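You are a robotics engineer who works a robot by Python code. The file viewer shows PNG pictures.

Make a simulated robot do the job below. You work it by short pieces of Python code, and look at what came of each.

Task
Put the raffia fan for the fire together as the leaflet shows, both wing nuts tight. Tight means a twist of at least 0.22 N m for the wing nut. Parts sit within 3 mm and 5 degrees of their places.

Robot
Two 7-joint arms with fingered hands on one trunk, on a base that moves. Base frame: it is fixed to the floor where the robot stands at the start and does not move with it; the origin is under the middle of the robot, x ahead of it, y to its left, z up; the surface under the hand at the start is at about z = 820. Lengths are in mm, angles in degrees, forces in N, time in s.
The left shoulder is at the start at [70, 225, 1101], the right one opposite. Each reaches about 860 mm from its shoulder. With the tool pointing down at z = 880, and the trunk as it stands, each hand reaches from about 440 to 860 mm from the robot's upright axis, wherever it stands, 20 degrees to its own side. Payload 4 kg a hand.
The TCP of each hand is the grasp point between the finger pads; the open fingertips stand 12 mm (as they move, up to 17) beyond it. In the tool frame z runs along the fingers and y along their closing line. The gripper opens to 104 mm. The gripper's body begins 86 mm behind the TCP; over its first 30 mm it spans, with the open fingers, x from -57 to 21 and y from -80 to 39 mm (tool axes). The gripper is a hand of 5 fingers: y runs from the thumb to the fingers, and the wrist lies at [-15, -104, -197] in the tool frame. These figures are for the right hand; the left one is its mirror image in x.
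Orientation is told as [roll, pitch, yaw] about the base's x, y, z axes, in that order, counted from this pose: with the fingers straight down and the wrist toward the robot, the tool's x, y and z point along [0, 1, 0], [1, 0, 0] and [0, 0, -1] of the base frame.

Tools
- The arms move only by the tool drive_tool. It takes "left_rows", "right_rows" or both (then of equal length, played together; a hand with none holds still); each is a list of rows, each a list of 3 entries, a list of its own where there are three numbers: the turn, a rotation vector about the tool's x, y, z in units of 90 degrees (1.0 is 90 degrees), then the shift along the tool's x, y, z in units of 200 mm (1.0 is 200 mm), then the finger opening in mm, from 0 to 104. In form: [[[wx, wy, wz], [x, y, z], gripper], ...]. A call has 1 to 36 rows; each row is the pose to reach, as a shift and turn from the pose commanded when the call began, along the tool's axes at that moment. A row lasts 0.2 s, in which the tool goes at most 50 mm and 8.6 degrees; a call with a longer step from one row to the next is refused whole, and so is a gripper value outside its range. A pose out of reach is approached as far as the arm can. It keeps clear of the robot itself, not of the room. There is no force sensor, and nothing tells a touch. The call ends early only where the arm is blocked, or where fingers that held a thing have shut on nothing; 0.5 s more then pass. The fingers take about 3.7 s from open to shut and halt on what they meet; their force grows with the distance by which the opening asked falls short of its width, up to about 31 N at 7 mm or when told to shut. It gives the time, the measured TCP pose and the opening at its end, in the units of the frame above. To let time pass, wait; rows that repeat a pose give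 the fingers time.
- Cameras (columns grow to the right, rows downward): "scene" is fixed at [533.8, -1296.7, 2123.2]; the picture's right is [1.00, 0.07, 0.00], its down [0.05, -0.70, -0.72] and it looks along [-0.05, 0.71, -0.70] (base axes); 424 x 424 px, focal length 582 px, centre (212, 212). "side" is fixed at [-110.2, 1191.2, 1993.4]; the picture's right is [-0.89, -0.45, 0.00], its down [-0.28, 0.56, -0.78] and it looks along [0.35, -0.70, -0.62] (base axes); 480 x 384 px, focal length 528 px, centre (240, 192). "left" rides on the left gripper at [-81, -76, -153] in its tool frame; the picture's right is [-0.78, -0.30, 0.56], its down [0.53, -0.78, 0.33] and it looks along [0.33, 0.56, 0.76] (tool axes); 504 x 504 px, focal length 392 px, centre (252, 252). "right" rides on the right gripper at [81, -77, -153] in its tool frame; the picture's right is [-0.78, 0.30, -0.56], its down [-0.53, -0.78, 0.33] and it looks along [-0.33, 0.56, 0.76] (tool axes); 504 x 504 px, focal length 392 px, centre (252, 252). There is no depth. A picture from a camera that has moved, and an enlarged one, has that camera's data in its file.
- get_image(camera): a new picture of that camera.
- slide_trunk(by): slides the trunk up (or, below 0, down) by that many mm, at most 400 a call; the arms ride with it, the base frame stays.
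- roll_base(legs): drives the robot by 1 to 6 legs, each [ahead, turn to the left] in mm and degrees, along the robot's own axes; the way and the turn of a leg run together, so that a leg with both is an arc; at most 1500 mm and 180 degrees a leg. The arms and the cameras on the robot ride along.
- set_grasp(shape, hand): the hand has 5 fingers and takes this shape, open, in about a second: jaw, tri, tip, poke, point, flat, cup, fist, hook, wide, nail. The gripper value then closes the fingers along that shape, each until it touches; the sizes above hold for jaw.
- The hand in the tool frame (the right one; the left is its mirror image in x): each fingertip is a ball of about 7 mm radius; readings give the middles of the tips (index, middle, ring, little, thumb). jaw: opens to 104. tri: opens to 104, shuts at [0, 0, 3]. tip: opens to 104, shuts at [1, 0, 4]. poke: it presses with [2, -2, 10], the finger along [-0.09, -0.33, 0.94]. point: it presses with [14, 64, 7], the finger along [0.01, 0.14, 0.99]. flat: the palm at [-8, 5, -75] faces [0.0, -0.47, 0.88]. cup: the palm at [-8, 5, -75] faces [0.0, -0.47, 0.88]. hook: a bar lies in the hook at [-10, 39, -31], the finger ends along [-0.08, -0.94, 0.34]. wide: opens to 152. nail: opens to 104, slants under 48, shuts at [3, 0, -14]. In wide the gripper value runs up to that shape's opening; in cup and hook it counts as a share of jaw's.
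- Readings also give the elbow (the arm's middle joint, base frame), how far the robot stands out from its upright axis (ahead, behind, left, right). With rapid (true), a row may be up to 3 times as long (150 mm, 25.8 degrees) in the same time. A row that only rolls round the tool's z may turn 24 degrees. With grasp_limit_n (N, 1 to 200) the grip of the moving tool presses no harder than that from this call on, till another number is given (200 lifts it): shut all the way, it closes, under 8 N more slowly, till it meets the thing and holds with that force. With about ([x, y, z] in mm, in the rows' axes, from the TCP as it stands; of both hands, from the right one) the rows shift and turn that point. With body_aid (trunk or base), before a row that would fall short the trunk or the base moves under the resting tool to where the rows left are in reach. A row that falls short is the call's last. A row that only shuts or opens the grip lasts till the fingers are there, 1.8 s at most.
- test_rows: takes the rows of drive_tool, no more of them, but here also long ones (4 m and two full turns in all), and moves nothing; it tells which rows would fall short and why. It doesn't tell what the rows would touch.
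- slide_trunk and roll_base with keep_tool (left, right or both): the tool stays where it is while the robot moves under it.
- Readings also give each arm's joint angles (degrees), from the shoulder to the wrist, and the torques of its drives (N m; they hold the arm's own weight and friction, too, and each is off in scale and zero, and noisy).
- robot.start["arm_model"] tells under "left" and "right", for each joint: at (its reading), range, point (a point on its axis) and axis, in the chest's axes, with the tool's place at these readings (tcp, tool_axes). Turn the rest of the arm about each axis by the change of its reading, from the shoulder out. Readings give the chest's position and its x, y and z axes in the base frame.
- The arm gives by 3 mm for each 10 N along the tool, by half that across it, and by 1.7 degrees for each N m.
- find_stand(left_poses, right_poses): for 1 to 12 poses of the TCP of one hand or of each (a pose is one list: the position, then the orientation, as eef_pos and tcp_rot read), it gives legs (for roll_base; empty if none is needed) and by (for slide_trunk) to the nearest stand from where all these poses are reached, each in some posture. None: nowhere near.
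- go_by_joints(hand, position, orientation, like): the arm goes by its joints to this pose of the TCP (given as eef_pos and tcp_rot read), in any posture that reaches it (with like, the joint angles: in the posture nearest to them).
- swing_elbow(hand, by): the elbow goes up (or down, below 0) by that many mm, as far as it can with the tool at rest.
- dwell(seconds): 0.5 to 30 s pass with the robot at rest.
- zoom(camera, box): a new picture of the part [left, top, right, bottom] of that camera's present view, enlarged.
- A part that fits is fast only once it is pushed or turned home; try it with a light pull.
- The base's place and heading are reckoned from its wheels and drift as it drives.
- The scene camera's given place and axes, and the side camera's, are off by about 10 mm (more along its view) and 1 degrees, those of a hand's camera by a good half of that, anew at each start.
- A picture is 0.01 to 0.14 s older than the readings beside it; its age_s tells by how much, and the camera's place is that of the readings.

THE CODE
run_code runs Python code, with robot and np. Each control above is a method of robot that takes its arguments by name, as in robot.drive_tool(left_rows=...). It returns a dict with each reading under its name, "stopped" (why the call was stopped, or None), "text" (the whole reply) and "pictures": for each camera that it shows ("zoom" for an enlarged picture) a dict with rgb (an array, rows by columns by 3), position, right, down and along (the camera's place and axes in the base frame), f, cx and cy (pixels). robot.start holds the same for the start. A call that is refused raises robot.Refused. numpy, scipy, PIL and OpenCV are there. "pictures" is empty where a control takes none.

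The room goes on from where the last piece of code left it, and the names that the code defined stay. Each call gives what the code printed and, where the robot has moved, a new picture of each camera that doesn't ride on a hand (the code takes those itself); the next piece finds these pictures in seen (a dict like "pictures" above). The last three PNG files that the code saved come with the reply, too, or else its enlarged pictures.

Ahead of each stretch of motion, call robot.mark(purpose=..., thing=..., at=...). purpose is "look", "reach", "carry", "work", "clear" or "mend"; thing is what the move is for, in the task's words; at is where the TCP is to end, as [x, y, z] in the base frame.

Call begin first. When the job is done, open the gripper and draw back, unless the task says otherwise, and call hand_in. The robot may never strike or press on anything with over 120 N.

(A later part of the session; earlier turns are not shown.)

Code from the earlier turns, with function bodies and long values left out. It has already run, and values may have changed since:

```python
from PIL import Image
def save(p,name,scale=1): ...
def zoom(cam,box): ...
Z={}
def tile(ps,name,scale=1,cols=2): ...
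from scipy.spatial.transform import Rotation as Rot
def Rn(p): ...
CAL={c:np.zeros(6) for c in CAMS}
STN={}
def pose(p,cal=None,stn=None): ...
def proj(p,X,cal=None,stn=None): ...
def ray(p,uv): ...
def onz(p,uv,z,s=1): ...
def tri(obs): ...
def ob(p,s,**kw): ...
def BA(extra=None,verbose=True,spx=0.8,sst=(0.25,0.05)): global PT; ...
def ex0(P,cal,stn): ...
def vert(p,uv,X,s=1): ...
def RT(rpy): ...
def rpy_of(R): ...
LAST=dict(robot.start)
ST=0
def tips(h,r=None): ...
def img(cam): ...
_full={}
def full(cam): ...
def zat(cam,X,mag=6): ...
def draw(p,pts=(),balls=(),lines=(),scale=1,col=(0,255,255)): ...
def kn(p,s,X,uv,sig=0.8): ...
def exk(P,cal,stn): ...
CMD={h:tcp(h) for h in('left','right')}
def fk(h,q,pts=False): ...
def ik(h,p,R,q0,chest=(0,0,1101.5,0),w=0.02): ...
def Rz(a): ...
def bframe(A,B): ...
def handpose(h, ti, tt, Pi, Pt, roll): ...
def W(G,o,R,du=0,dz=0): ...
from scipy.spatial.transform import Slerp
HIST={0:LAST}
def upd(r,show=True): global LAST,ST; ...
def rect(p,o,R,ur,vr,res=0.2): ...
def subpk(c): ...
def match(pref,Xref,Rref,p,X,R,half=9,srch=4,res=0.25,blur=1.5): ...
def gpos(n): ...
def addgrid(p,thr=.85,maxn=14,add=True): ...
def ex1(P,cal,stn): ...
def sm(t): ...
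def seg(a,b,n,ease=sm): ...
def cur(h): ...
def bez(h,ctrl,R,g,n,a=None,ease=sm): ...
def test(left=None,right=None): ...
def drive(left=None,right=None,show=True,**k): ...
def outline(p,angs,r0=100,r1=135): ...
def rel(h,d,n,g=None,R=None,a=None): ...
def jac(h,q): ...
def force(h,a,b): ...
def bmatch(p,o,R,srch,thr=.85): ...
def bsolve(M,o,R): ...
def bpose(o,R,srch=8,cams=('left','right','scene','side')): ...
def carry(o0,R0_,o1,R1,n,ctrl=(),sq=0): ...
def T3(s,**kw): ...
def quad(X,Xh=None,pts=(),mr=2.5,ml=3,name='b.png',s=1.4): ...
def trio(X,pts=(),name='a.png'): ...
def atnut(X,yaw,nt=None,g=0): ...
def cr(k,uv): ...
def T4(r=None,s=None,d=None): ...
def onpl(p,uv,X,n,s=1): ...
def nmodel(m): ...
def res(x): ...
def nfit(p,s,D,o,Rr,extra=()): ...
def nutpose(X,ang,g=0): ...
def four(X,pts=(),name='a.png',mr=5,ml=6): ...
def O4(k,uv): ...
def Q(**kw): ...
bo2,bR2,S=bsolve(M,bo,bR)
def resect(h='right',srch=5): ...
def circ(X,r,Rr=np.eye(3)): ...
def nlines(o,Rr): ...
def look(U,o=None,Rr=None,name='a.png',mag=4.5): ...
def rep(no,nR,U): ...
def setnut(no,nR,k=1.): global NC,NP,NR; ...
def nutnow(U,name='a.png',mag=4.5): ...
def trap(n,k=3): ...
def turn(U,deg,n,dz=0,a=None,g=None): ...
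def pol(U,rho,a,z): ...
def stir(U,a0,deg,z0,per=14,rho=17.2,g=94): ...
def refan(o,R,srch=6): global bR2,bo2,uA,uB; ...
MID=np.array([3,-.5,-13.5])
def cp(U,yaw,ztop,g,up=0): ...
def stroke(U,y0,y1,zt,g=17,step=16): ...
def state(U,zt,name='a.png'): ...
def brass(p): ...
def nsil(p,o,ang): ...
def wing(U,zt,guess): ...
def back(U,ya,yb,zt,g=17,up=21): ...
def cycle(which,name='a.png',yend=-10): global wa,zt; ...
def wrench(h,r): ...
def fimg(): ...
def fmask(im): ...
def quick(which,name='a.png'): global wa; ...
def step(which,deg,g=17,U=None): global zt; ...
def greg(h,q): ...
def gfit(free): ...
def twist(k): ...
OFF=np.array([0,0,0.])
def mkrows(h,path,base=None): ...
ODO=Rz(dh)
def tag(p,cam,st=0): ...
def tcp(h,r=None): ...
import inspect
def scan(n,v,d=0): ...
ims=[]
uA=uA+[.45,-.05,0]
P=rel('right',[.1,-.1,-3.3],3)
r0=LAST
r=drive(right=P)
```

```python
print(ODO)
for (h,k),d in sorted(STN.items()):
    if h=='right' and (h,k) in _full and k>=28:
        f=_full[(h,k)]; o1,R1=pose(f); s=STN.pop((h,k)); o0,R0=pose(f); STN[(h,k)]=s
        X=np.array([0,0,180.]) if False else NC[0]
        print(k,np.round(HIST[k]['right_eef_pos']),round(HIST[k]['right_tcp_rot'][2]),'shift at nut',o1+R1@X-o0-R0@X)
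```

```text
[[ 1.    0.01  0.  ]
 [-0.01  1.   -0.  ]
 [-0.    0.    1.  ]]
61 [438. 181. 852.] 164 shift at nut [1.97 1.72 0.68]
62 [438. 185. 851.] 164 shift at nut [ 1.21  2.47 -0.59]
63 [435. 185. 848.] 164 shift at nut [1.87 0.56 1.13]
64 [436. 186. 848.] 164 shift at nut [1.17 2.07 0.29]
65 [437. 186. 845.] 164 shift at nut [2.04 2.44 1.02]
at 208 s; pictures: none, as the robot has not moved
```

```python
f=_full[('right',65)]; Mc=tcp('right',HIST[65])[1].T@f['Rn']
for (h,k),d in sorted(STN.items()):
    if h=='right' and k>=20:
        Rt=RT(HIST[k]['right_tcp_rot']); R=Rt@Mc; c=CAL['right']
        g=lambda d:R@d[:3]+R@Rot.from_rotvec(np.radians(d[3:])).as_matrix()@NC[0]
        s=g(c+d)-g(c)
        print(k,HIST[k]['t'],np.round(HIST[k]['right_eef_pos']),round(HIST[k]['right_tcp_rot'][2]),'world',s,'tool',Rt.T@s)
for k in range(54,66): print(k,HIST[k]['left_eef_pos'],HIST[k]['left_tcp_rot'],HIST[k]['chest position'],np.round(HIST[k]['right_eef_pos']))
print(np.degrees(np.arctan2(ODO[1,0],ODO[0,0])))
```

```text
24 91.9 [451.  63. 854.] 151 world [1.28 1.54 0.38] tool [-1.32 -1.05 -1.14]
25 93.8 [449.  58. 847.] 151 world [1.18 2.61 0.77] tool [-1.81 -0.9  -2.18]
26 95.3 [450.  62. 851.] 151 world [1.52 1.08 0.88] tool [-0.99 -1.44 -1.09]
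27 96.5 [451.  62. 847.] 151 world [0.78 0.71 1.51] tool [-0.12 -1.05 -1.51]
28 97.3 [451.  62. 845.] 151 world [ 2.05  1.   -0.31] tool [-1.7  -1.56 -0.  ]
29 98.1 [451.  62. 844.] 151 world [2.87 0.34 0.75] tool [-0.95 -2.8  -0.36]
30 103.4 [446.  29. 843.] -30 world [0.42 1.17 0.95] tool [ 1.54 -0.18 -0.17]
31 106.8 [426.  24. 874.] 15 world [ 0.78 -0.66  0.3 ] tool [-0.53  0.15 -0.91]
33 119.8 [466.  59. 867.] 138 world [ 2.86  1.56 -0.66] tool [-2.9  -1.56 -0.47]
34 123.5 [462.  54. 846.] -10 world [ 0.23  1.48 -0.22] tool [1.11 0.49 0.9 ]
35 129.9 [460.  53. 846.] -10 world [-1.08  0.26  0.82] tool [ 0.54 -1.26 -0.01]
36 136.6 [458.  53. 846.] -10 world [-0.42  1.7   0.67] tool [ 1.71 -0.41  0.64]
37 143.3 [458.  54. 842.] -10 world [-0.15 -0.16  0.52] tool [ 0.15 -0.37 -0.41]
38 150.1 [456.  54. 844.] -10 world [-0.42  0.02  1.  ] tool [ 0.53 -0.78 -0.54]
39 156.9 [457.  55. 842.] -10 world [-0.66 -0.09  0.49] tool [ 0.13 -0.81 -0.14]
40 163.2 [460.  57. 842.] 50 world [-0.5  -0.28  0.16] tool [ 0.27 -0.47  0.24]
41 164.3 [456.  54. 842.] 30 world [0.35 0.28 1.65] tool [ 0.97 -0.23 -1.39]
42 165.4 [453.  55. 843.] 10 world [-0.63  1.47 -1.34] tool [0.53 0.66 1.91]
43 166.5 [452.  56. 843.] -10 world [0.42 1.18 1.  ] tool [ 1.58  0.15 -0.23]
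44 171.6 [454.  61. 841.] 152 world [1.29 2.51 1.01] tool [-1.78 -1.18 -2.1 ]
45 172.5 [455.  58. 842.] 132 world [1.81 2.48 0.9 ] tool [-2.   -0.69 -2.4 ]
46 173.5 [456.  60. 842.] 112 world [1.77 0.32 1.  ] tool [-0.9  -1.22 -1.39]
47 174.5 [455.  59. 842.] 92 world [1.16 0.05 0.99] tool [-0.41 -0.73 -1.28]
48 175.5 [455.  56. 842.] 75 world [ 0.84 -0.02 -0.1 ] tool [-0.73 -0.03 -0.41]
49 176.5 [452.  55. 842.] 58 world [-0.15  0.7   0.27] tool [ 0.56  0.49 -0.21]
50 177.5 [452.  55. 841.] 41 world [-0.13  0.54  0.73] tool [ 0.81  0.09 -0.43]
51 178.6 [449.  53. 842.] 24 world [-0.24  0.12  0.75] tool [ 0.6  -0.38 -0.36]
52 179.7 [448.  52. 842.] 7 world [ 0.1  -0.35  1.05] tool [ 0.29 -0.47 -0.96]
53 180.7 [446.  52. 842.] -10 world [0.46 0.7  1.59] tool [ 1.52 -0.12 -0.95]
54 186.7 [447.  61. 843.] 131 world [1.92 0.83 1.58] tool [-0.77 -1.74 -1.79]
55 188.1 [448.  61. 840.] 114 world [2.37 0.41 0.43] tool [-1.68 -1.36 -1.14]
61 204.5 [438. 181. 852.] 164 world [1.96 1.73 0.68] tool [-1.31 -2.15 -0.98]
62 205.4 [438. 185. 851.] 164 world [ 1.19  2.48 -0.59] tool [-2.52 -1.04 -0.68]
63 206.8 [435. 185. 848.] 164 world [1.87 0.58 1.13] tool [-0.12 -2.16 -0.66]
64 207.7 [436. 186. 848.] 164 world [1.15 2.08 0.29] tool [-1.7  -1.28 -1.11]
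65 208.4 [437. 186. 845.] 164 world [2.02 2.45 1.02] tool [-1.72 -2.34 -1.64]
54 [431.1, 302.7, 843.7] [0.4, -0.4, -79.8] [-1.4, -1.4, 1213.6] [447.  61. 843.]
55 [431.5, 302.4, 843.4] [0.4, -0.4, -79.8] [0.0, -0.8, 1212.1] [448.  61. 840.]
56 [431.0, 302.7, 843.5] [0.3, -0.4, -79.8] [0.0, -0.8, 1212.3] [ 340. -316.  842.]
57 [431.0, 302.7, 843.5] [0.3, -0.4, -79.8] [0.1, -0.9, 1212.3] [ 340. -317.  817.]
58 [431.0, 302.7, 843.5] [0.3, -0.4, -79.8] [0.0, -0.8, 1212.3] [ 340. -317.  817.]
59 [432.3, 304.1, 842.1] [0.3, -0.3, -79.8] [0.2, -0.8, 1212.3] [ 344. -309.  853.]
60 [430.7, 305.2, 841.9] [0.2, -0.1, -79.9] [-0.2, 0.5, 1213.8] [ 408. -216.  854.]
61 [431.1, 304.9, 842.3] [0.3, -0.2, -79.9] [0.3, 0.9, 1214.2] [438. 181. 852.]
62 [431.1, 305.0, 842.3] [0.3, -0.2, -79.9] [0.2, 0.9, 1214.2] [438. 185. 851.]
63 [431.2, 304.8, 842.2] [0.3, -0.2, -79.9] [0.3, 0.8, 1214.2] [435. 185. 848.]
64 [431.2, 304.8, 842.2] [0.3, -0.2, -79.9] [0.3, 0.8, 1214.2] [436. 186. 848.]
65 [431.1, 304.8, 842.1] [0.3, -0.1, -79.9] [0.1, 0.5, 1214.0] [437. 186. 845.]
-0.45734550008589586
at 208 s; pictures: none, as the robot has not moved
```

```python
P=turn(uA-[1.1,1.0,0],-160,22,dz=-.1)
robot.mark(purpose='work',thing='wing nut',at=list(map(float,P[-1][0])))
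r0=LAST; r=drive(right=P)
refan(bo2,bR2)
no,nR=nutnow(uA,mag=5)
zt=855.5; four(np.array([uA[0],uA[1],zt+2]),[np.array([uA[0],uA[1],zt])],mr=4,ml=4,name='b.png'); wa,z_=wing(uA,zt,105); twist(ST)
```

```text
t 213.1 stopped None chest [0.5, -0.3, 1213.2] ST 66
left [430.5, 305.4, 843.3] [0.2, -0.2, -79.9] gap 0.3 err [ 0.98 -0.1   6.8 ] [ 33.24 -28.1   10.06] q [ 73.  52. -97.  90. 117. -52. -72.]
right [444.7, 152.2, 843.8] [1.3, -4.7, 4.5] gap 0.0 err [0.89 1.31 1.03] [30.47 30.17 12.92] q [  49.   11.  -82.  104.    8. -100.   91.]
fan [45, 23] [444.78  60.92 835.48] [439.95 165.81 835.52] [ 0.09 -0.02] 0.28
uA [439.17 164.77 852.09] uB [443.91  59.96 851.83]
resect 6 [-0.8  -0.26 -0.7  -0.04  0.03  0.03] world shift [-0.5   0.96  0.16] 0.26
top [439.63 164.83 855.69] bottom-screw [ 0.46  0.29 -4.4 ] tilt [-0.02 -1.6 ] ang 98.86529517023871
meas [20.7  -3.42  1.51] [ 31.7  -18.87]
cmd [ 18.04  -3.08 -12.92] [-0.73  4.34]
wing 102.0 top 854.9 cover 0.79
66 F [ 0.05 -0.85 -0.99] twist 0.033 +- 0.047 d7 -0.0
at 213 s; pictures: scene, side, a.png, b.png
```

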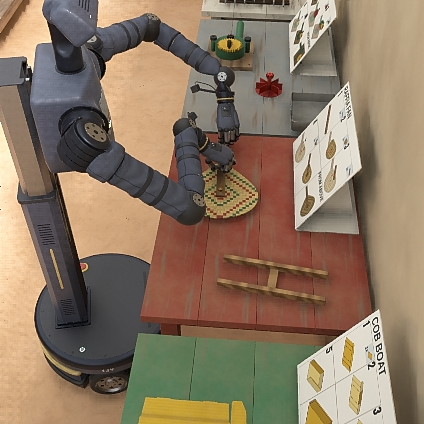

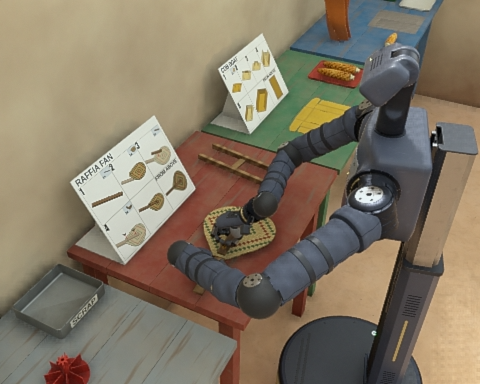

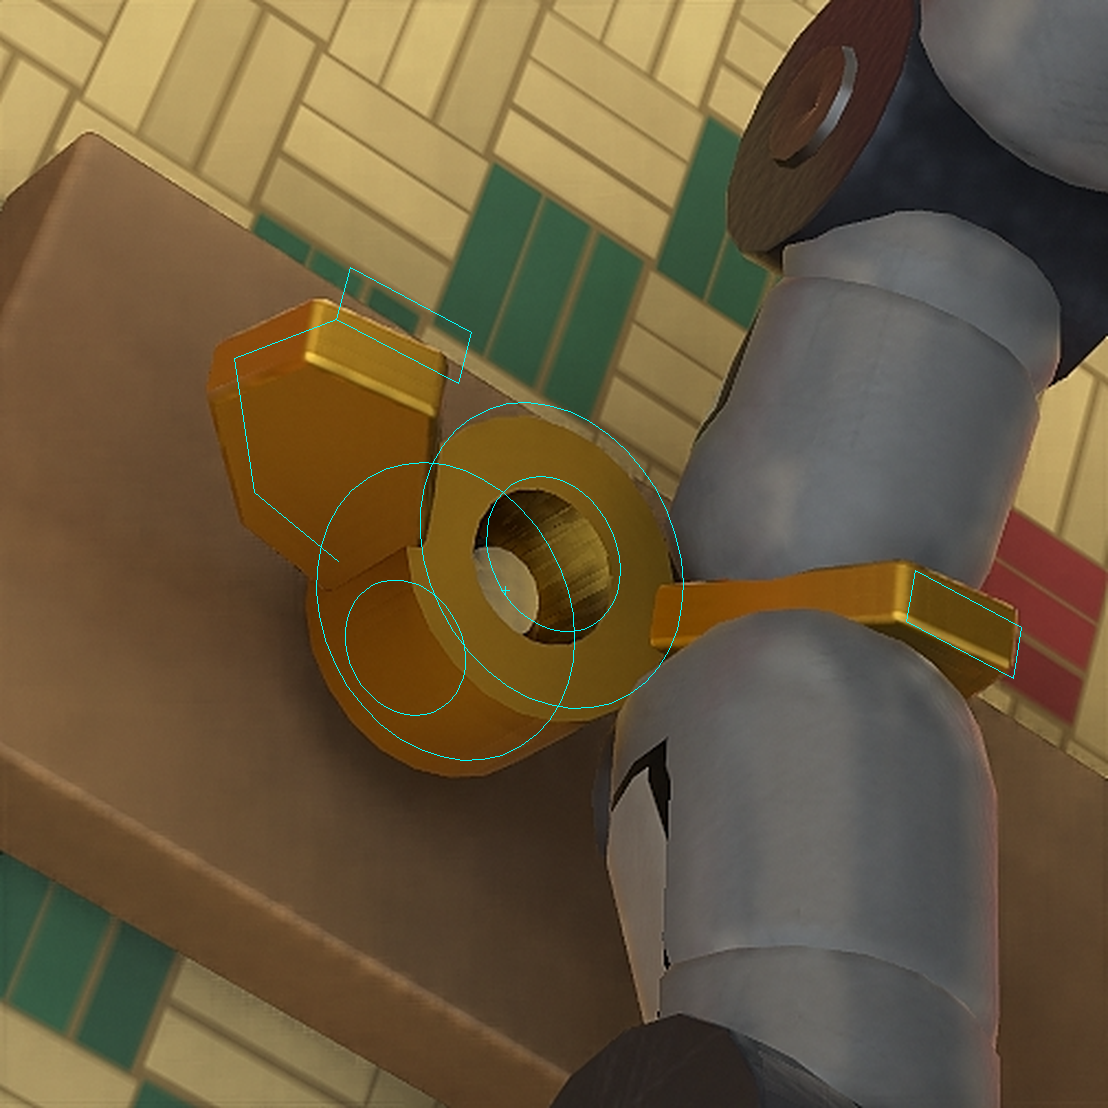

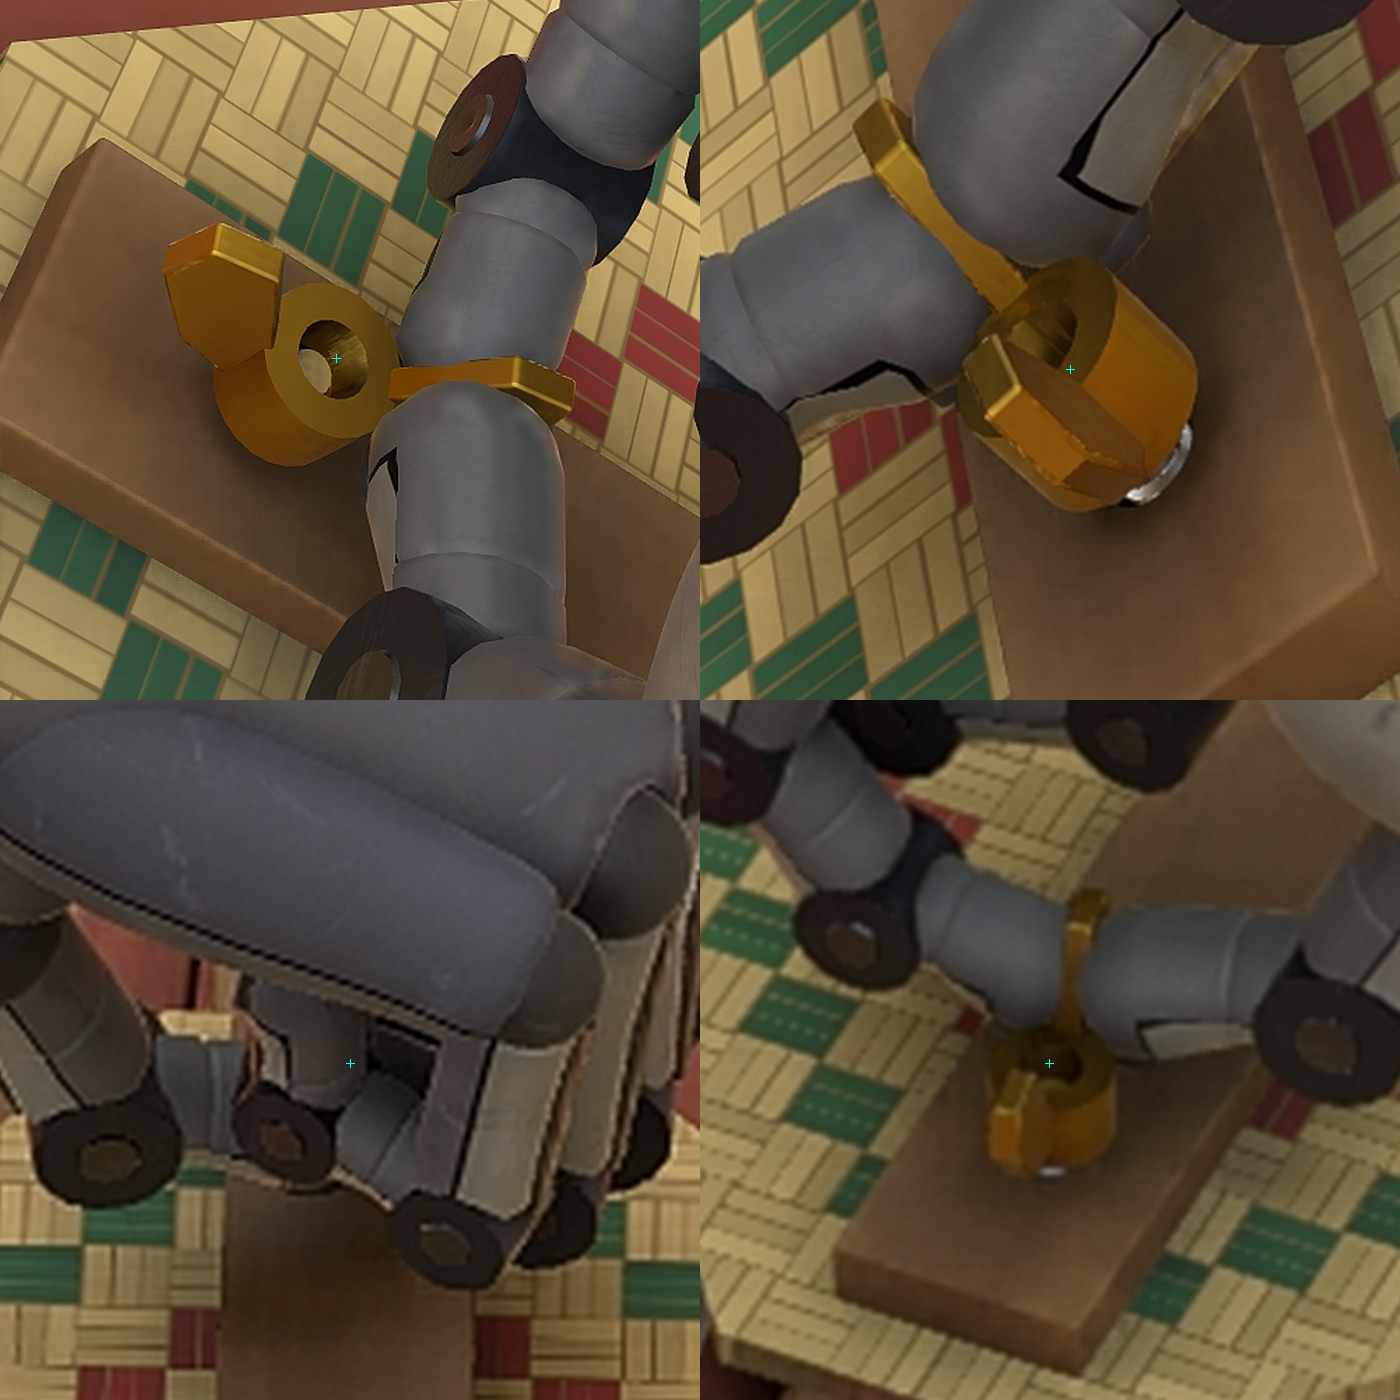

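```python
import dis,types
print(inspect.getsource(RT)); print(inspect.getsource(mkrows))
R0=np.array([[0,1,0],[1,0,0],[0,0,-1.]])
mine=set('f p L e P r0 o1 R1 o0 R0 s X g c d h k Rt R Mc im ims n v cands o Rc i scan'.split())
def gl(co):
    S_={i.argval for i in dis.get_instructions(co) if i.opname=='LOAD_GLOBAL'}
    for c_ in co.co_consts:
        if isinstance(c_,types.CodeType): S_|=gl(c_)
    return S_
for n_,v_ in list(globals().items()):
    if isinstance(v_,types.FunctionType) and v_.__globals__ is globals():
        u_=gl(v_.__code__)&mine
        if u_: print(n_,u_)
for h in('left','right'): print(h,Rot.from_matrix(tcp(h)[1]@CMD[h][1].T).as_rotvec(degrees=True),rpy_of(CMD[h][1]))
print(MID,OFF); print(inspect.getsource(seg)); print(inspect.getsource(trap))
for k in range(29,36): print(k,HIST[k]['t'],HIST[k]['right_eef_pos'],HIST[k]['right_tcp_rot'],HIST[k]['right_finger_gap'],np.array(HIST[k]['right_fingertips'])[[0,4]].ravel())
```

```text
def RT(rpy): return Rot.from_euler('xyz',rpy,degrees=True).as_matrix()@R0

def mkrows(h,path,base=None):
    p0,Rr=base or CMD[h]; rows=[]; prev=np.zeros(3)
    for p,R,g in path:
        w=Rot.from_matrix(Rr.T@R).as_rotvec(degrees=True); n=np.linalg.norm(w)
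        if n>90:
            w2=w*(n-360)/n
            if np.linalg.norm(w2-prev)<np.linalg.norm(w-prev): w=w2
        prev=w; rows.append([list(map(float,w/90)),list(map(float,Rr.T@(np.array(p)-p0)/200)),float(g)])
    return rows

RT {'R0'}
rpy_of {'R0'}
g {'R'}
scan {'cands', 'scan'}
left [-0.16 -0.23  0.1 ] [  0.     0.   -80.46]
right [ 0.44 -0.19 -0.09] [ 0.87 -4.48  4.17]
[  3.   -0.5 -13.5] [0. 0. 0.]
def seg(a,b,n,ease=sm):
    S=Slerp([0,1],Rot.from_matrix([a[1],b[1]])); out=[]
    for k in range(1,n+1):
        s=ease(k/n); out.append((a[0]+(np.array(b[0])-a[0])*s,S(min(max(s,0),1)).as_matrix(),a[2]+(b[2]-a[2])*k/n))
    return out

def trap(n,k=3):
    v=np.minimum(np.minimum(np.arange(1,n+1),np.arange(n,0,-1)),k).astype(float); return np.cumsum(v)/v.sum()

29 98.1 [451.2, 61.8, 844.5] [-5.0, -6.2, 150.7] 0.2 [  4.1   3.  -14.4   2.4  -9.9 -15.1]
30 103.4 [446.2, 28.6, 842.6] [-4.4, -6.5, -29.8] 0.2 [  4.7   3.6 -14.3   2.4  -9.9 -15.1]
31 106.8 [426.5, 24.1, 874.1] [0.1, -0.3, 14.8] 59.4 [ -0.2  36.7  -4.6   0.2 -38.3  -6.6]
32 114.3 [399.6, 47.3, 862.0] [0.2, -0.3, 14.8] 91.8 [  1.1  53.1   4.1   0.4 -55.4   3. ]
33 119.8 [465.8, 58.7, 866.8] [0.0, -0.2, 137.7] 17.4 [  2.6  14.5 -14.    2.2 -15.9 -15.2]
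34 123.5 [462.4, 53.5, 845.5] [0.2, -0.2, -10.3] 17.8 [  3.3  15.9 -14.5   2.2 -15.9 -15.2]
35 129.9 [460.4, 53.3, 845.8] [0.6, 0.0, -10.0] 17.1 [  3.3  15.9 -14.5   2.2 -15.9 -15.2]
at 213 s; pictures: none, as the robot has not moved
```

```python
OFF=np.array([1.3,1.0,.7]); zt=855.3; wa=102.5; U=uA.copy(); y0=wa+54
a=cur('right'); P=[(a[0],a[1],17)]
top_=cp(U,20,zt,17,21)
Sl=Slerp([0,1],Rot.from_matrix([a[1],top_[1]]))
for s_,w_,u_ in((.1,.02,.25),(.5,.3,.75),(.95,.8,1)):
    q_=a[0]+(top_[0]-a[0])*np.array([w_,w_,u_]); P.append((q_,Sl(s_).as_matrix(),17))
P.append(cp(U,27,zt,17,21))
P+=[cp(U,27+(y0-8-27)*s_,zt,17,21) for s_ in trap(7,2)]
P+=[cp(U,y0+d_,zt,17,u_) for d_,u_ in((-1,18),(0,9),(0,0))]
P+=stroke(U,y0,4,zt); print(len(P)); test(right=P)
robot.mark(purpose='work',thing='wing nut',at=list(map(float,P[-1][0])))
r=drive(right=P); zt-=129/360; state(uA,zt); wa,z_=wing(uA,zt,-26.5); twist(ST); turned=258.4-wa; print('turned',turned)
```

```text
27
every row is in reach
t 220.2 stopped None chest [-0.5, -0.8, 1213.0] ST 67
left [431.1, 306.3, 843.6] [0.2, -0.2, -79.8] gap 0.3 err [1.58 0.79 7.1 ] [-0.16 -0.23  0.2 ] q [ 73.  52. -97.  90. 117. -52. -72.]
right [438.0, 164.6, 846.3] [0.4, -0.3, 4.3] gap 16.3 err [0.72 0.29 1.58] [ 0.42 -0.27 -0.16] q [  53.    8.  -83.  102.   16. -100.   92.]
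[  2.9  15.9 -13.2   3.6 -15.5 -15.9] [13.46, -2.97, 5.05, 3.28, -0.59, -0.25, -0.07]
fan [38, 28] [444.63  61.1  835.5 ] [439.96 166.   835.53] [ 0.08 -0.01] 0.3
uA [439.18 164.96 852.1 ] uB [443.76  60.15 851.85]
resect 4 [-1.87 -0.87 -0.7  -0.01  0.04  0.02] world shift [-0.41  2.13 -0.2 ] 0.58
wing -30.5 top 855.24 cover 0.75
67 F [-0.33 -1.03 -0.01] twist -0.032 +- 0.046 d7 -0.06
turned 288.9
at 220 s; pictures: scene, side, a.png
```

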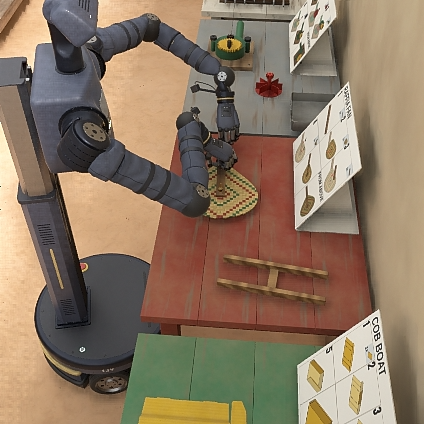

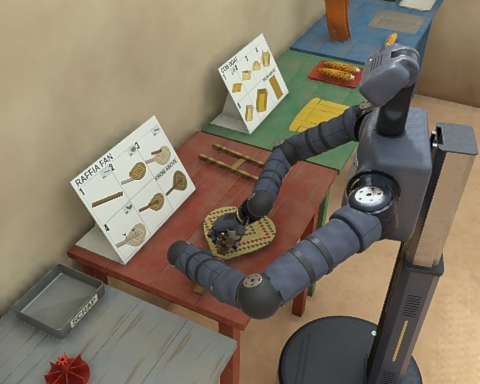

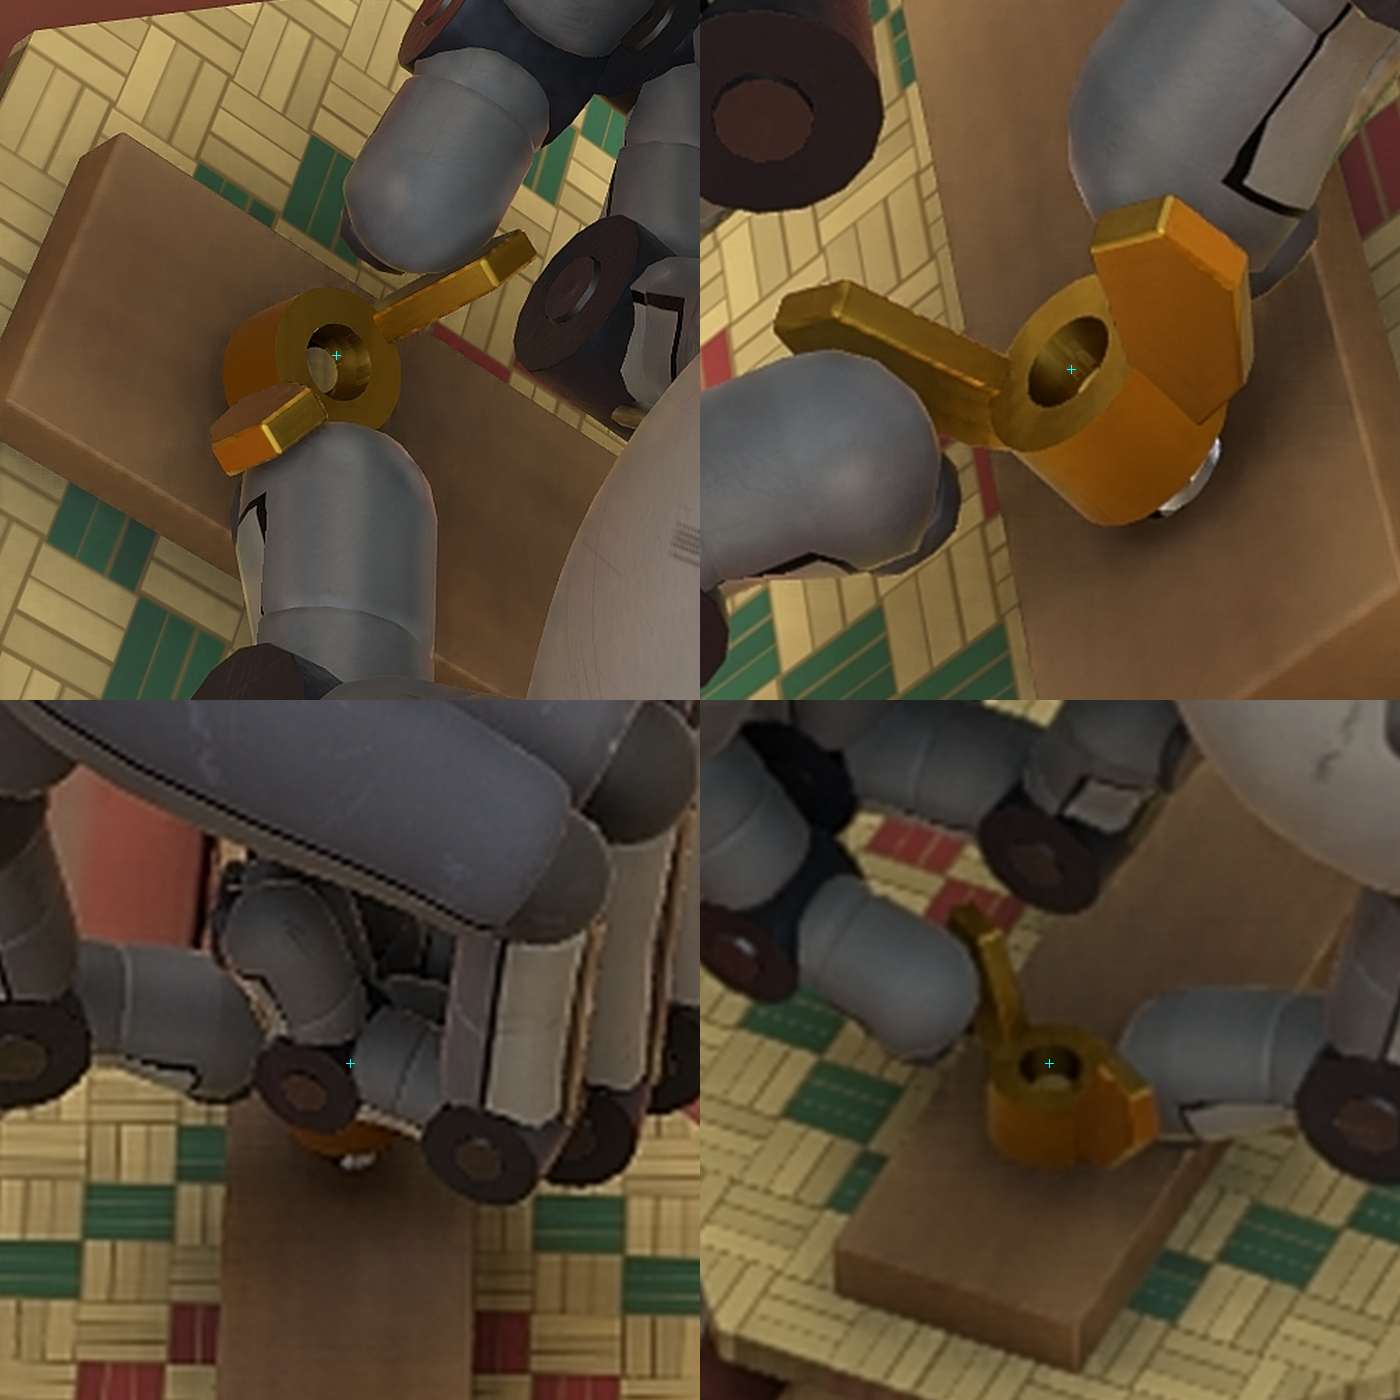

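```python
for i_ in range(3):
    w0_=wa; u0_=uA.copy(); cycle('A',yend=4); turned+=w0_+180-wa; tw_=twist(ST); print('turned',turned,'zt',zt)
    if LAST['stopped'] or abs(wa+29)>6 or np.linalg.norm(uA-u0_)>2 or tw_>.14: print('halt'); break
```

```text
t 226.9 stopped None chest [-0.9, 1.0, 1214.6] ST 68
left [431.1, 306.3, 843.6] [0.2, -0.2, -80.0] gap 0.3 err [1.58 0.79 7.1 ] [-0.16 -0.23  0.  ] q [ 73.  52. -97.  90. 117. -52. -72.]
right [437.0, 163.8, 844.2] [0.4, 0.0, 4.2] gap 17.5 err [-0.3  -0.7  -0.04] [ 0.4   0.03 -0.26] q [ 55.   9. -86. 101.  19. -99.  95.]
[  2.8  15.2 -14.9   2.1 -15.2 -14.5] [13.44, -2.31, 4.71, 3.22, -0.52, -0.56, -0.09]
fan [35, 27] [444.28  60.41 835.43] [439.82 165.32 835.46] [ 0.05 -0.01] 0.31
uA [439.03 164.29 852.03] uB [443.4   59.46 851.78]
resect 4 [-0.25 -0.15 -0.79 -0.06  0.08  0.03] world shift [-0.44  0.51  0.51] 0.35
wing -28.0 top 854.25 cover 0.78
68 F [-1.03 -2.18  0.05] twist -0.008 +- 0.045 d7 -0.08
turned 466.4 zt 854.4527777777777
t 233.8 stopped None chest [-0.1, -0.2, 1212.2] ST 69
left [431.2, 306.0, 843.6] [0.2, -0.2, -80.0] gap 0.3 err [1.68 0.49 7.1 ] [-0.16 -0.23  0.  ] q [ 73.  52. -97.  90. 117. -52. -72.]
right [437.2, 163.8, 845.3] [0.5, 0.0, 4.2] gap 17.1 err [ 0.06 -0.02  1.55] [ 0.5   0.03 -0.26] q [  55.    9.  -85.  102.   18. -100.   94.]
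[  2.8  15.2 -14.9   2.6 -15.9 -15.9] [13.54, -2.33, 5.0, 3.16, -0.68, -0.7, -0.11]
fan [35, 25] [443.95  59.87 835.5 ] [439.7  164.78 835.54] [ 0.05 -0.02] 0.31
uA [438.9  163.75 852.11] uB [443.07  58.92 851.85]
resect 5 [-1.5  -0.59 -0.44 -0.02  0.01  0.05] world shift [-0.34  1.61 -0.29] 0.42
wing -30.0 top 853.46 cover 0.8
69 F [-0.83 -2.83  0.83] twist -0.024 +- 0.045 d7 -0.1
turned 648.4 zt 853.9569444444444
t 240.5 stopped None chest [-1.4, -0.5, 1213.1] ST 70
left [431.2, 306.1, 843.6] [0.2, -0.2, -80.0] gap 0.3 err [1.68 0.59 7.1 ] [-0.16 -0.23  0.  ] q [ 73.  52. -97.  90. 117. -52. -72.]
right [438.6, 163.6, 845.4] [0.3, -0.1, 4.2] gap 16.2 err [1.58 0.3  2.14] [ 0.31 -0.08 -0.26] q [ 58.   9. -89. 102.  21. -98.  98.]
[  2.6  15.1 -13.3   3.6 -15.8 -14.8] [13.38, -2.03, 5.6, 2.85, -0.79, -0.61, -0.04]
fan [35, 27] [444.06  59.41 835.45] [439.78 164.32 835.47] [ 0.04 -0.01] 0.3
uA [438.98 163.29 852.04] uB [443.17  58.46 851.8 ]
no resect 2
wing -26.0 top 852.17 cover 0.71
70 F [-0.09 -2.09  0.53] twist 0.029 +- 0.045 d7 -0.03
turned 824.4 zt 853.4666666666666
at 240 s; pictures: scene, side, a.png
```

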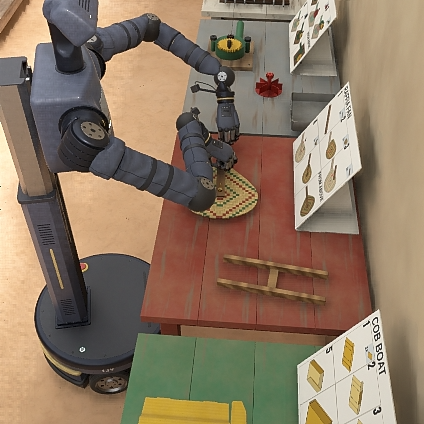

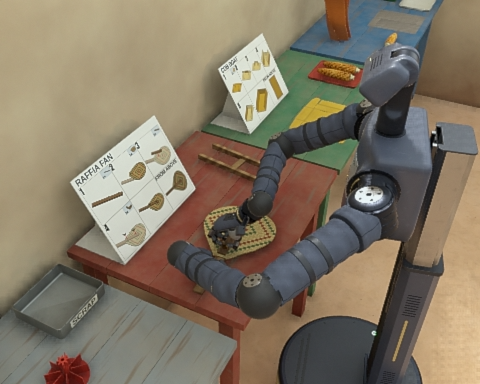

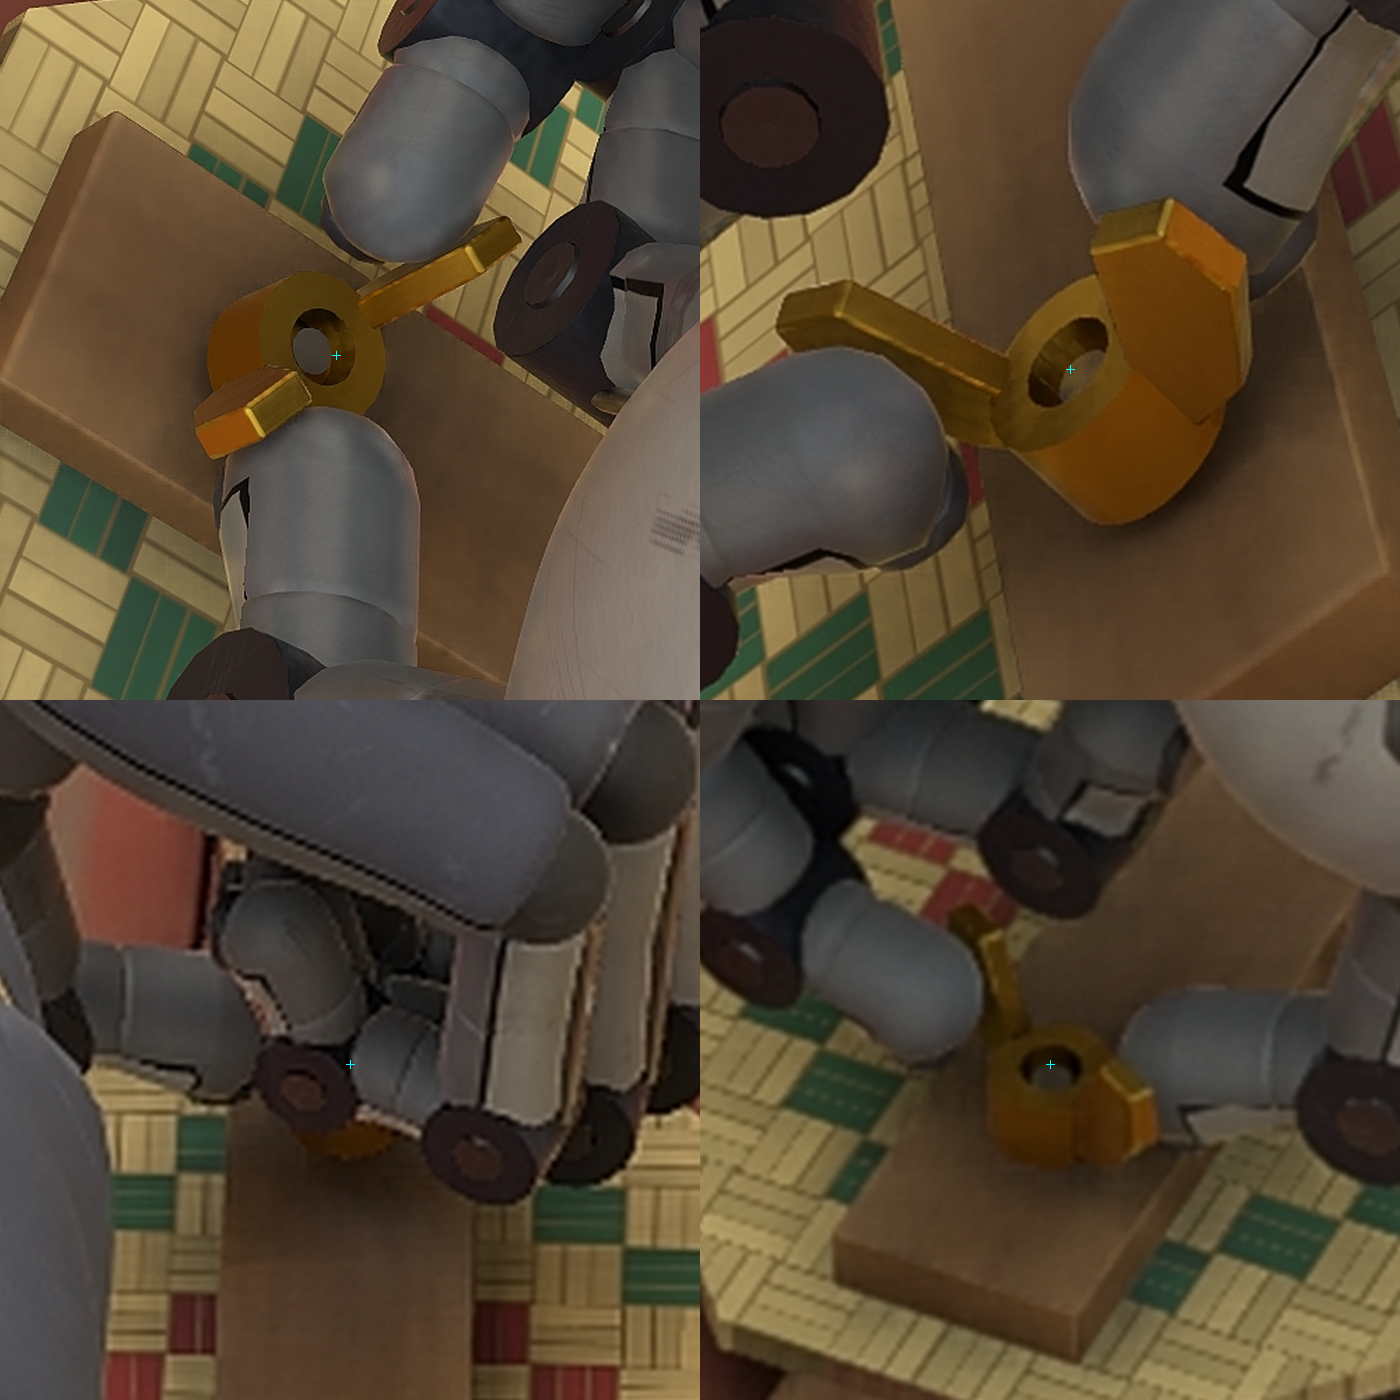

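```python
print([j['range'] for j in robot.start['arm_model']['right']['joints']] if 'joints' in robot.start['arm_model']['right'] else robot.start['arm_model']['right'].keys())
OFF=np.array([1.1,0.1,.7]); wa=-30; turned=828.4
def wingL(guess):
    p_=Z['l']; b_=brass(p_); best=None; o_=np.array([uA[0],uA[1],zt]); a_=guess; dz=0
    sc=lambda a,dz:(nsil(p_,o_+[0,0,dz],a)&b_).sum()
    for _ in range(2):
        a_=max(np.arange(a_-14,a_+14.1,1),key=lambda a:sc(a,dz)); dz=max(np.arange(-1,1.01,.1),key=lambda d:sc(a_,d))
    print('wingL',a_,round(zt+dz,2)); return a_
wingL(-30)
for i_ in range(2):
    test(right=back(uA,4,wa+234,zt)+stroke(uA,wa+234,4,zt))
    w0_=wa; u0_=uA.copy(); cycle('A',yend=4); wa=wingL(-30); turned+=w0_+180-wa; tw_=twist(ST); print('turned',turned,'zt',zt)
    if LAST['stopped'] or abs(wa+29)>6 or np.linalg.norm(uA-u0_)>2 or tw_>.14: print('halt'); break
```

```text
dict_keys(['at', 'range', 'point', 'axis', 'slides', 'tcp', 'tool_axes'])
wingL -29.0 853.77
every row is in reach
t 247.2 stopped None chest [-0.3, 1.3, 1212.8] ST 71
left [431.2, 306.5, 843.5] [0.3, -0.2, -79.9] gap 0.3 err [1.68 0.99 7.  ] [-0.15 -0.33  0.1 ] q [ 73.  52. -97.  90. 117. -52. -72.]
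right [437.7, 163.1, 842.3] [0.7, -0.1, 4.6] gap 16.5 err [ 0.4  -0.63 -0.47] [ 0.71 -0.05  0.14] q [ 57.   9. -88. 101.  20. -98.  97.]
[  3.2  16.1 -13.2   1.7 -16.4 -15. ] [13.34, -3.36, 5.73, 2.77, -1.03, 0.19, 0.15]
fan [34, 27] [442.51  60.1  835.51] [438.95 165.04 835.52] [ 0.1  -0.01] 0.3
uA [438.16 164.02 852.09] uB [441.63  59.16 851.86]
no resect 2
wing -26.5 top 852.78 cover 0.82
wingL -26.0 853.28
71 F [ 1.95  1.78 -1.11] twist 0.119 +- 0.045 d7 0.16
turned 1004.4 zt 852.9763888888888
every row is in reach
t 254.1 stopped None chest [-0.3, -1.0, 1212.9] ST 72
left [431.2, 306.3, 843.5] [0.2, -0.3, -79.9] gap 0.3 err [1.68 0.79 7.  ] [-0.26 -0.25  0.1 ] q [ 73.  52. -97.  90. 117. -52. -72.]
right [436.6, 163.3, 844.0] [0.2, -0.3, 4.5] gap 17.7 err [ 0.12 -1.15  1.73] [ 0.22 -0.29  0.04] q [ 56.   9. -87. 102.  20. -99.  96.]
[  3.3  16.6 -14.2   2.9 -17.3 -14.9] [13.96, -3.39, 5.33, 3.08, -0.74, -0.12, -0.04]
fan [34, 27] [441.51  59.83 835.47] [438.36 164.78 835.48] [ 0.06 -0.01] 0.31
uA [437.56 163.76 852.05] uB [440.62  58.89 851.82]
no resect 2
wing -30.0 top 852.08 cover 0.8
wingL -27.0 852.77
72 F [ 0.17 -0.11  0.34] twist -0.04 +- 0.045 d7 -0.03
turned 1185.4 zt 852.4749999999999
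at 254 s; pictures: scene, side, a.png
```

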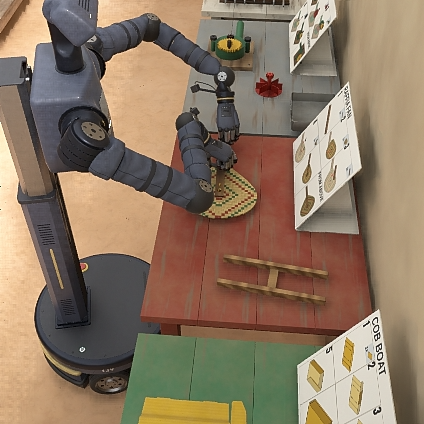

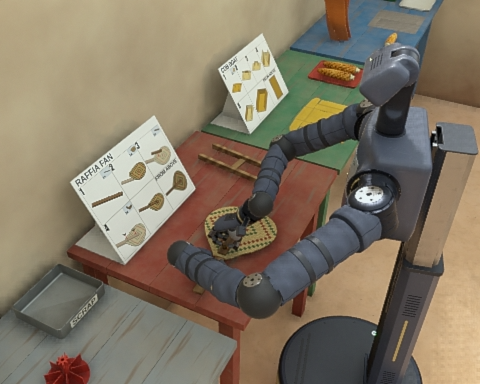

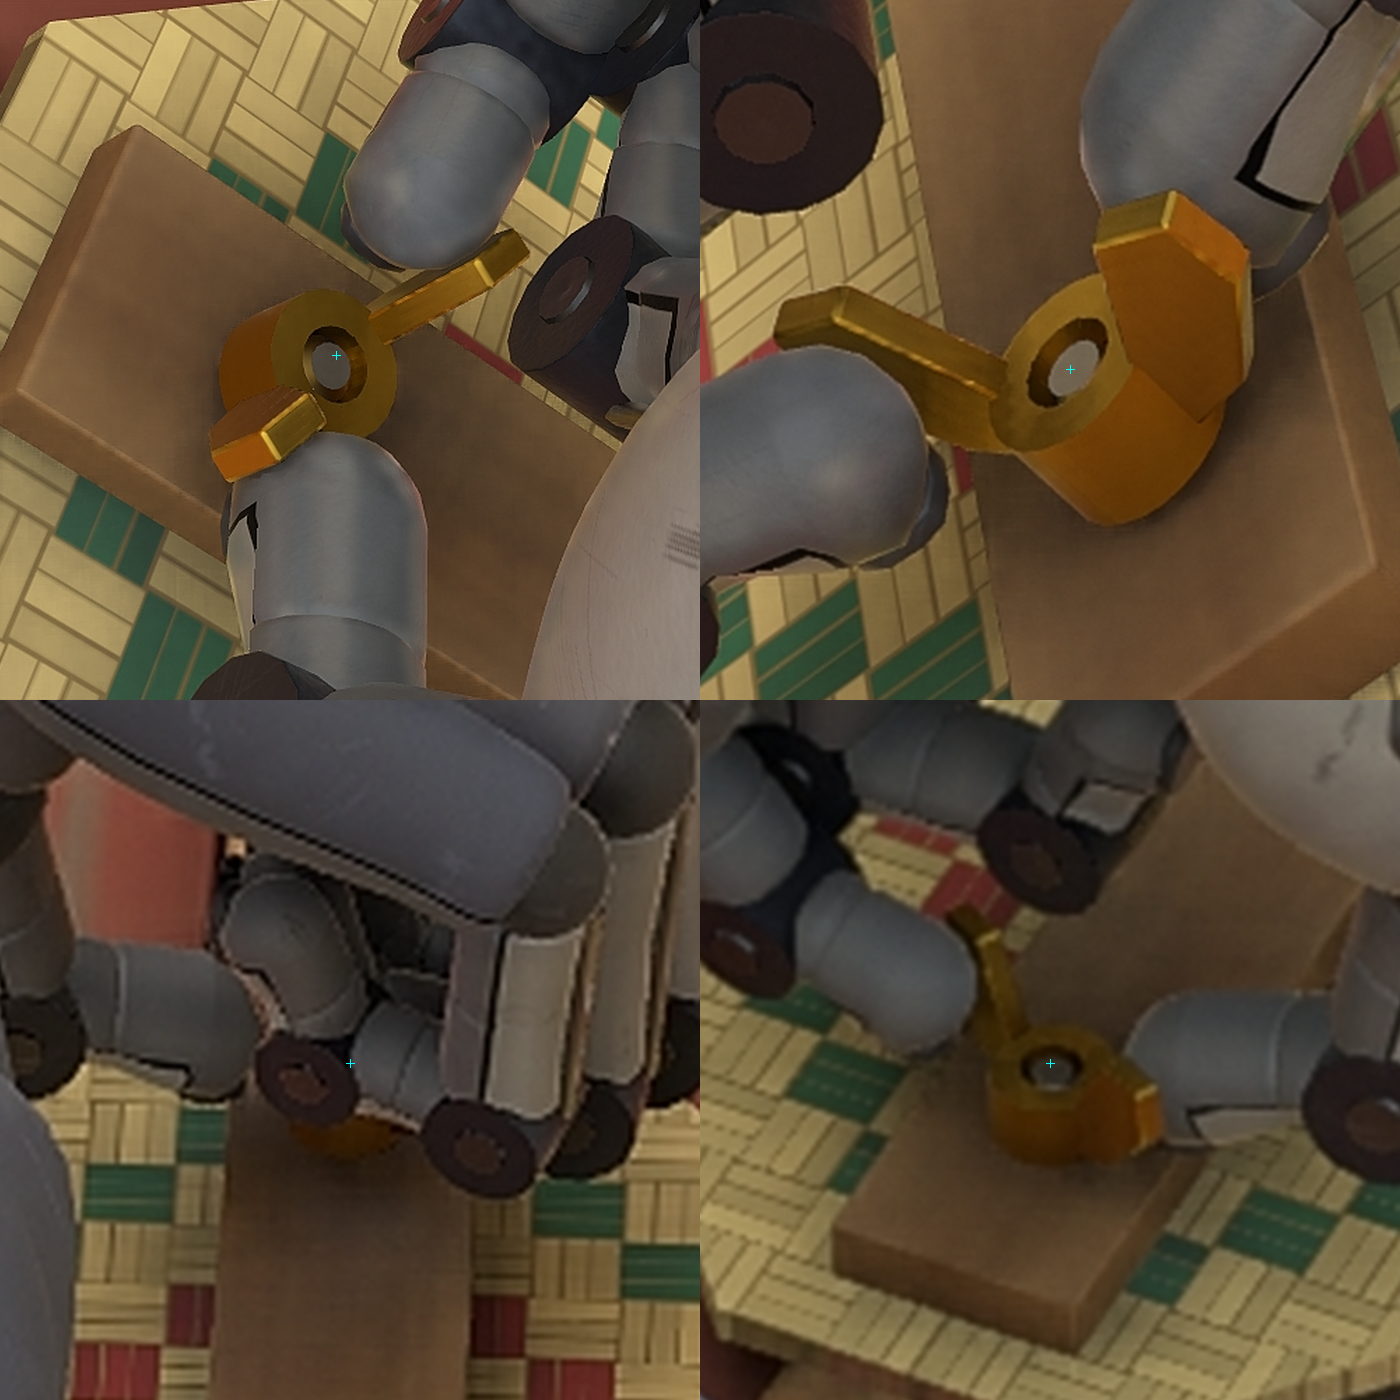

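```python
OFF=np.array([.3,.3,.7])
for yend_ in (4,64):
    w0_=wa; u0_=uA.copy(); AX=uA.copy()
    PR=back(AX,rpy_of(CMD['right'][1])[2],wa+234,zt)+stroke(AX,wa+234,yend_,zt)
    robot.mark(purpose='work',thing='wing nut',at=list(map(float,PR[-1][0])))
    r=drive(right=PR,grasp_limit_n=20); zt-=(wa+180-yend_+31)/360; state(uA,zt); wing(uA,zt,yend_-31)
    wa=wingL(yend_-31); turned+=w0_+180-wa; tw_=twist(ST); print('turned',turned,'zt',zt)
    if LAST['stopped'] or abs(wa-yend_+32)>6 or np.linalg.norm(uA-u0_)>2 or tw_>.14: print('halt'); break
print('nut B for comparison:'); [twist(k_) for k_ in range(39,56)];
```

```text
t 260.9 stopped None chest [-0.3, -1.0, 1212.6] ST 73
left [431.3, 306.3, 843.5] [0.2, -0.3, -79.9] gap 0.3 err [1.78 0.79 7.  ] [-0.26 -0.25  0.1 ] q [ 73.  52. -97.  90. 117. -52. -72.]
right [435.8, 164.2, 843.2] [0.5, -0.1, 4.1] gap 17.7 err [-0.87  0.21  1.43] [ 0.51 -0.07 -0.36] q [ 55.   9. -86. 101.  19. -99.  95.]
[  3.3  16.6 -14.2   2.8 -17.2 -13.7] [13.76, -3.58, 5.25, 3.33, -0.66, -0.03, 0.0]
fan [34, 27] [441.83  59.84 835.45] [438.6  164.79 835.45] [0.06 0.  ] 0.31
uA [437.8  163.77 852.02] uB [440.95  58.9  851.8 ]
no resect 2
wing -26.5 top 850.87 cover 0.74
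wingL -28.0 852.47
73 F [-0.15  0.34  0.22] twist 0.005 +- 0.045 d7 0.01
turned 1366.4 zt 851.9749999999999
t 267.2 stopped None chest [-0.2, -1.0, 1213.0] ST 74
left [431.4, 306.3, 843.5] [0.3, -0.3, -79.9] gap 0.3 err [1.88 0.79 7.  ] [-0.25 -0.35  0.1 ] q [ 73.  52. -97.  90. 117. -52. -72.]
right [439.3, 165.7, 842.5] [0.2, -0.3, 64.1] gap 16.9 err [ 0.19 -0.41  1.08] [ 0.36  0.05 -0.36] q [ 64.  24. -92. 104.  41. -53.  41.]
[  3.9  16.2 -13.6   2.6 -18.  -14.3] [14.62, -0.51, 6.97, 3.28, -0.35, 0.72, 0.0]
fan [30, 32] [443.53  60.08 835.48] [439.61 165.01 835.49] [ 0.1 -0. ] 0.2
uA [438.83 163.99 852.06] uB [442.66  59.14 851.83]
resect 6 [ 1.16  0.13  0.25  0.1  -0.04 -0.17] world shift [ 1.11 -0.13  0.41] 0.42
wing 34.5 top 851.24 cover 0.82
wingL 33.0 851.94
74 F [-0.42 -0.61  1.47] twist 0.01 +- 0.044 d7 0.01
turned 1485.4 zt 851.6444444444444
nut B for comparison:
39 F [ 0.76  2.88 -0.16] twist 0.107 +- 0.046 d7 0.17
40 F [0.32 2.73 0.21] twist 0.045 +- 0.044 d7 0.11
41 F [-0.5   2.94  1.52] twist 0.098 +- 0.044 d7 0.19
42 F [ 0.8   2.21 -0.57] twist 0.032 +- 0.045 d7 0.09
43 F [ 0.42  1.32 -0.34] twist -0.044 +- 0.045 d7 -0.0
44 F [-1.17 -0.55 -1.08] twist 0.042 +- 0.044 d7 0.06
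45 F [-0.8  -1.    0.19] twist 0.055 +- 0.044 d7 0.08
46 F [-1.09 -0.48  0.75] twist -0.006 +- 0.046 d7 0.03
47 F [-2.15  1.23 -0.99] twist 0.023 +- 0.047 d7 0.09
48 F [-0.14  1.24 -0.5 ] twist 0.041 +- 0.046 d7 0.06
49 F [-0.81  2.38  0.49] twist 0.083 +- 0.044 d7 0.15
50 F [ 0.03  3.03 -0.82] twist 0.097 +- 0.044 d7 0.16
51 F [0.01 3.13 1.01] twist 0.127 +- 0.044 d7 0.21
52 F [0.97 5.61 0.4 ] twist 0.13 +- 0.045 d7 0.28
53 F [ 1.21  6.22 -0.1 ] twist 0.193 +- 0.046 d7 0.33
54 F [ 2.11 -1.24  0.77] twist 0.425 +- 0.045 d7 0.29
55 F [2.57 0.03 0.78] twist 0.599 +- 0.046 d7 0.4
at 267 s; pictures: scene, side, a.png
```

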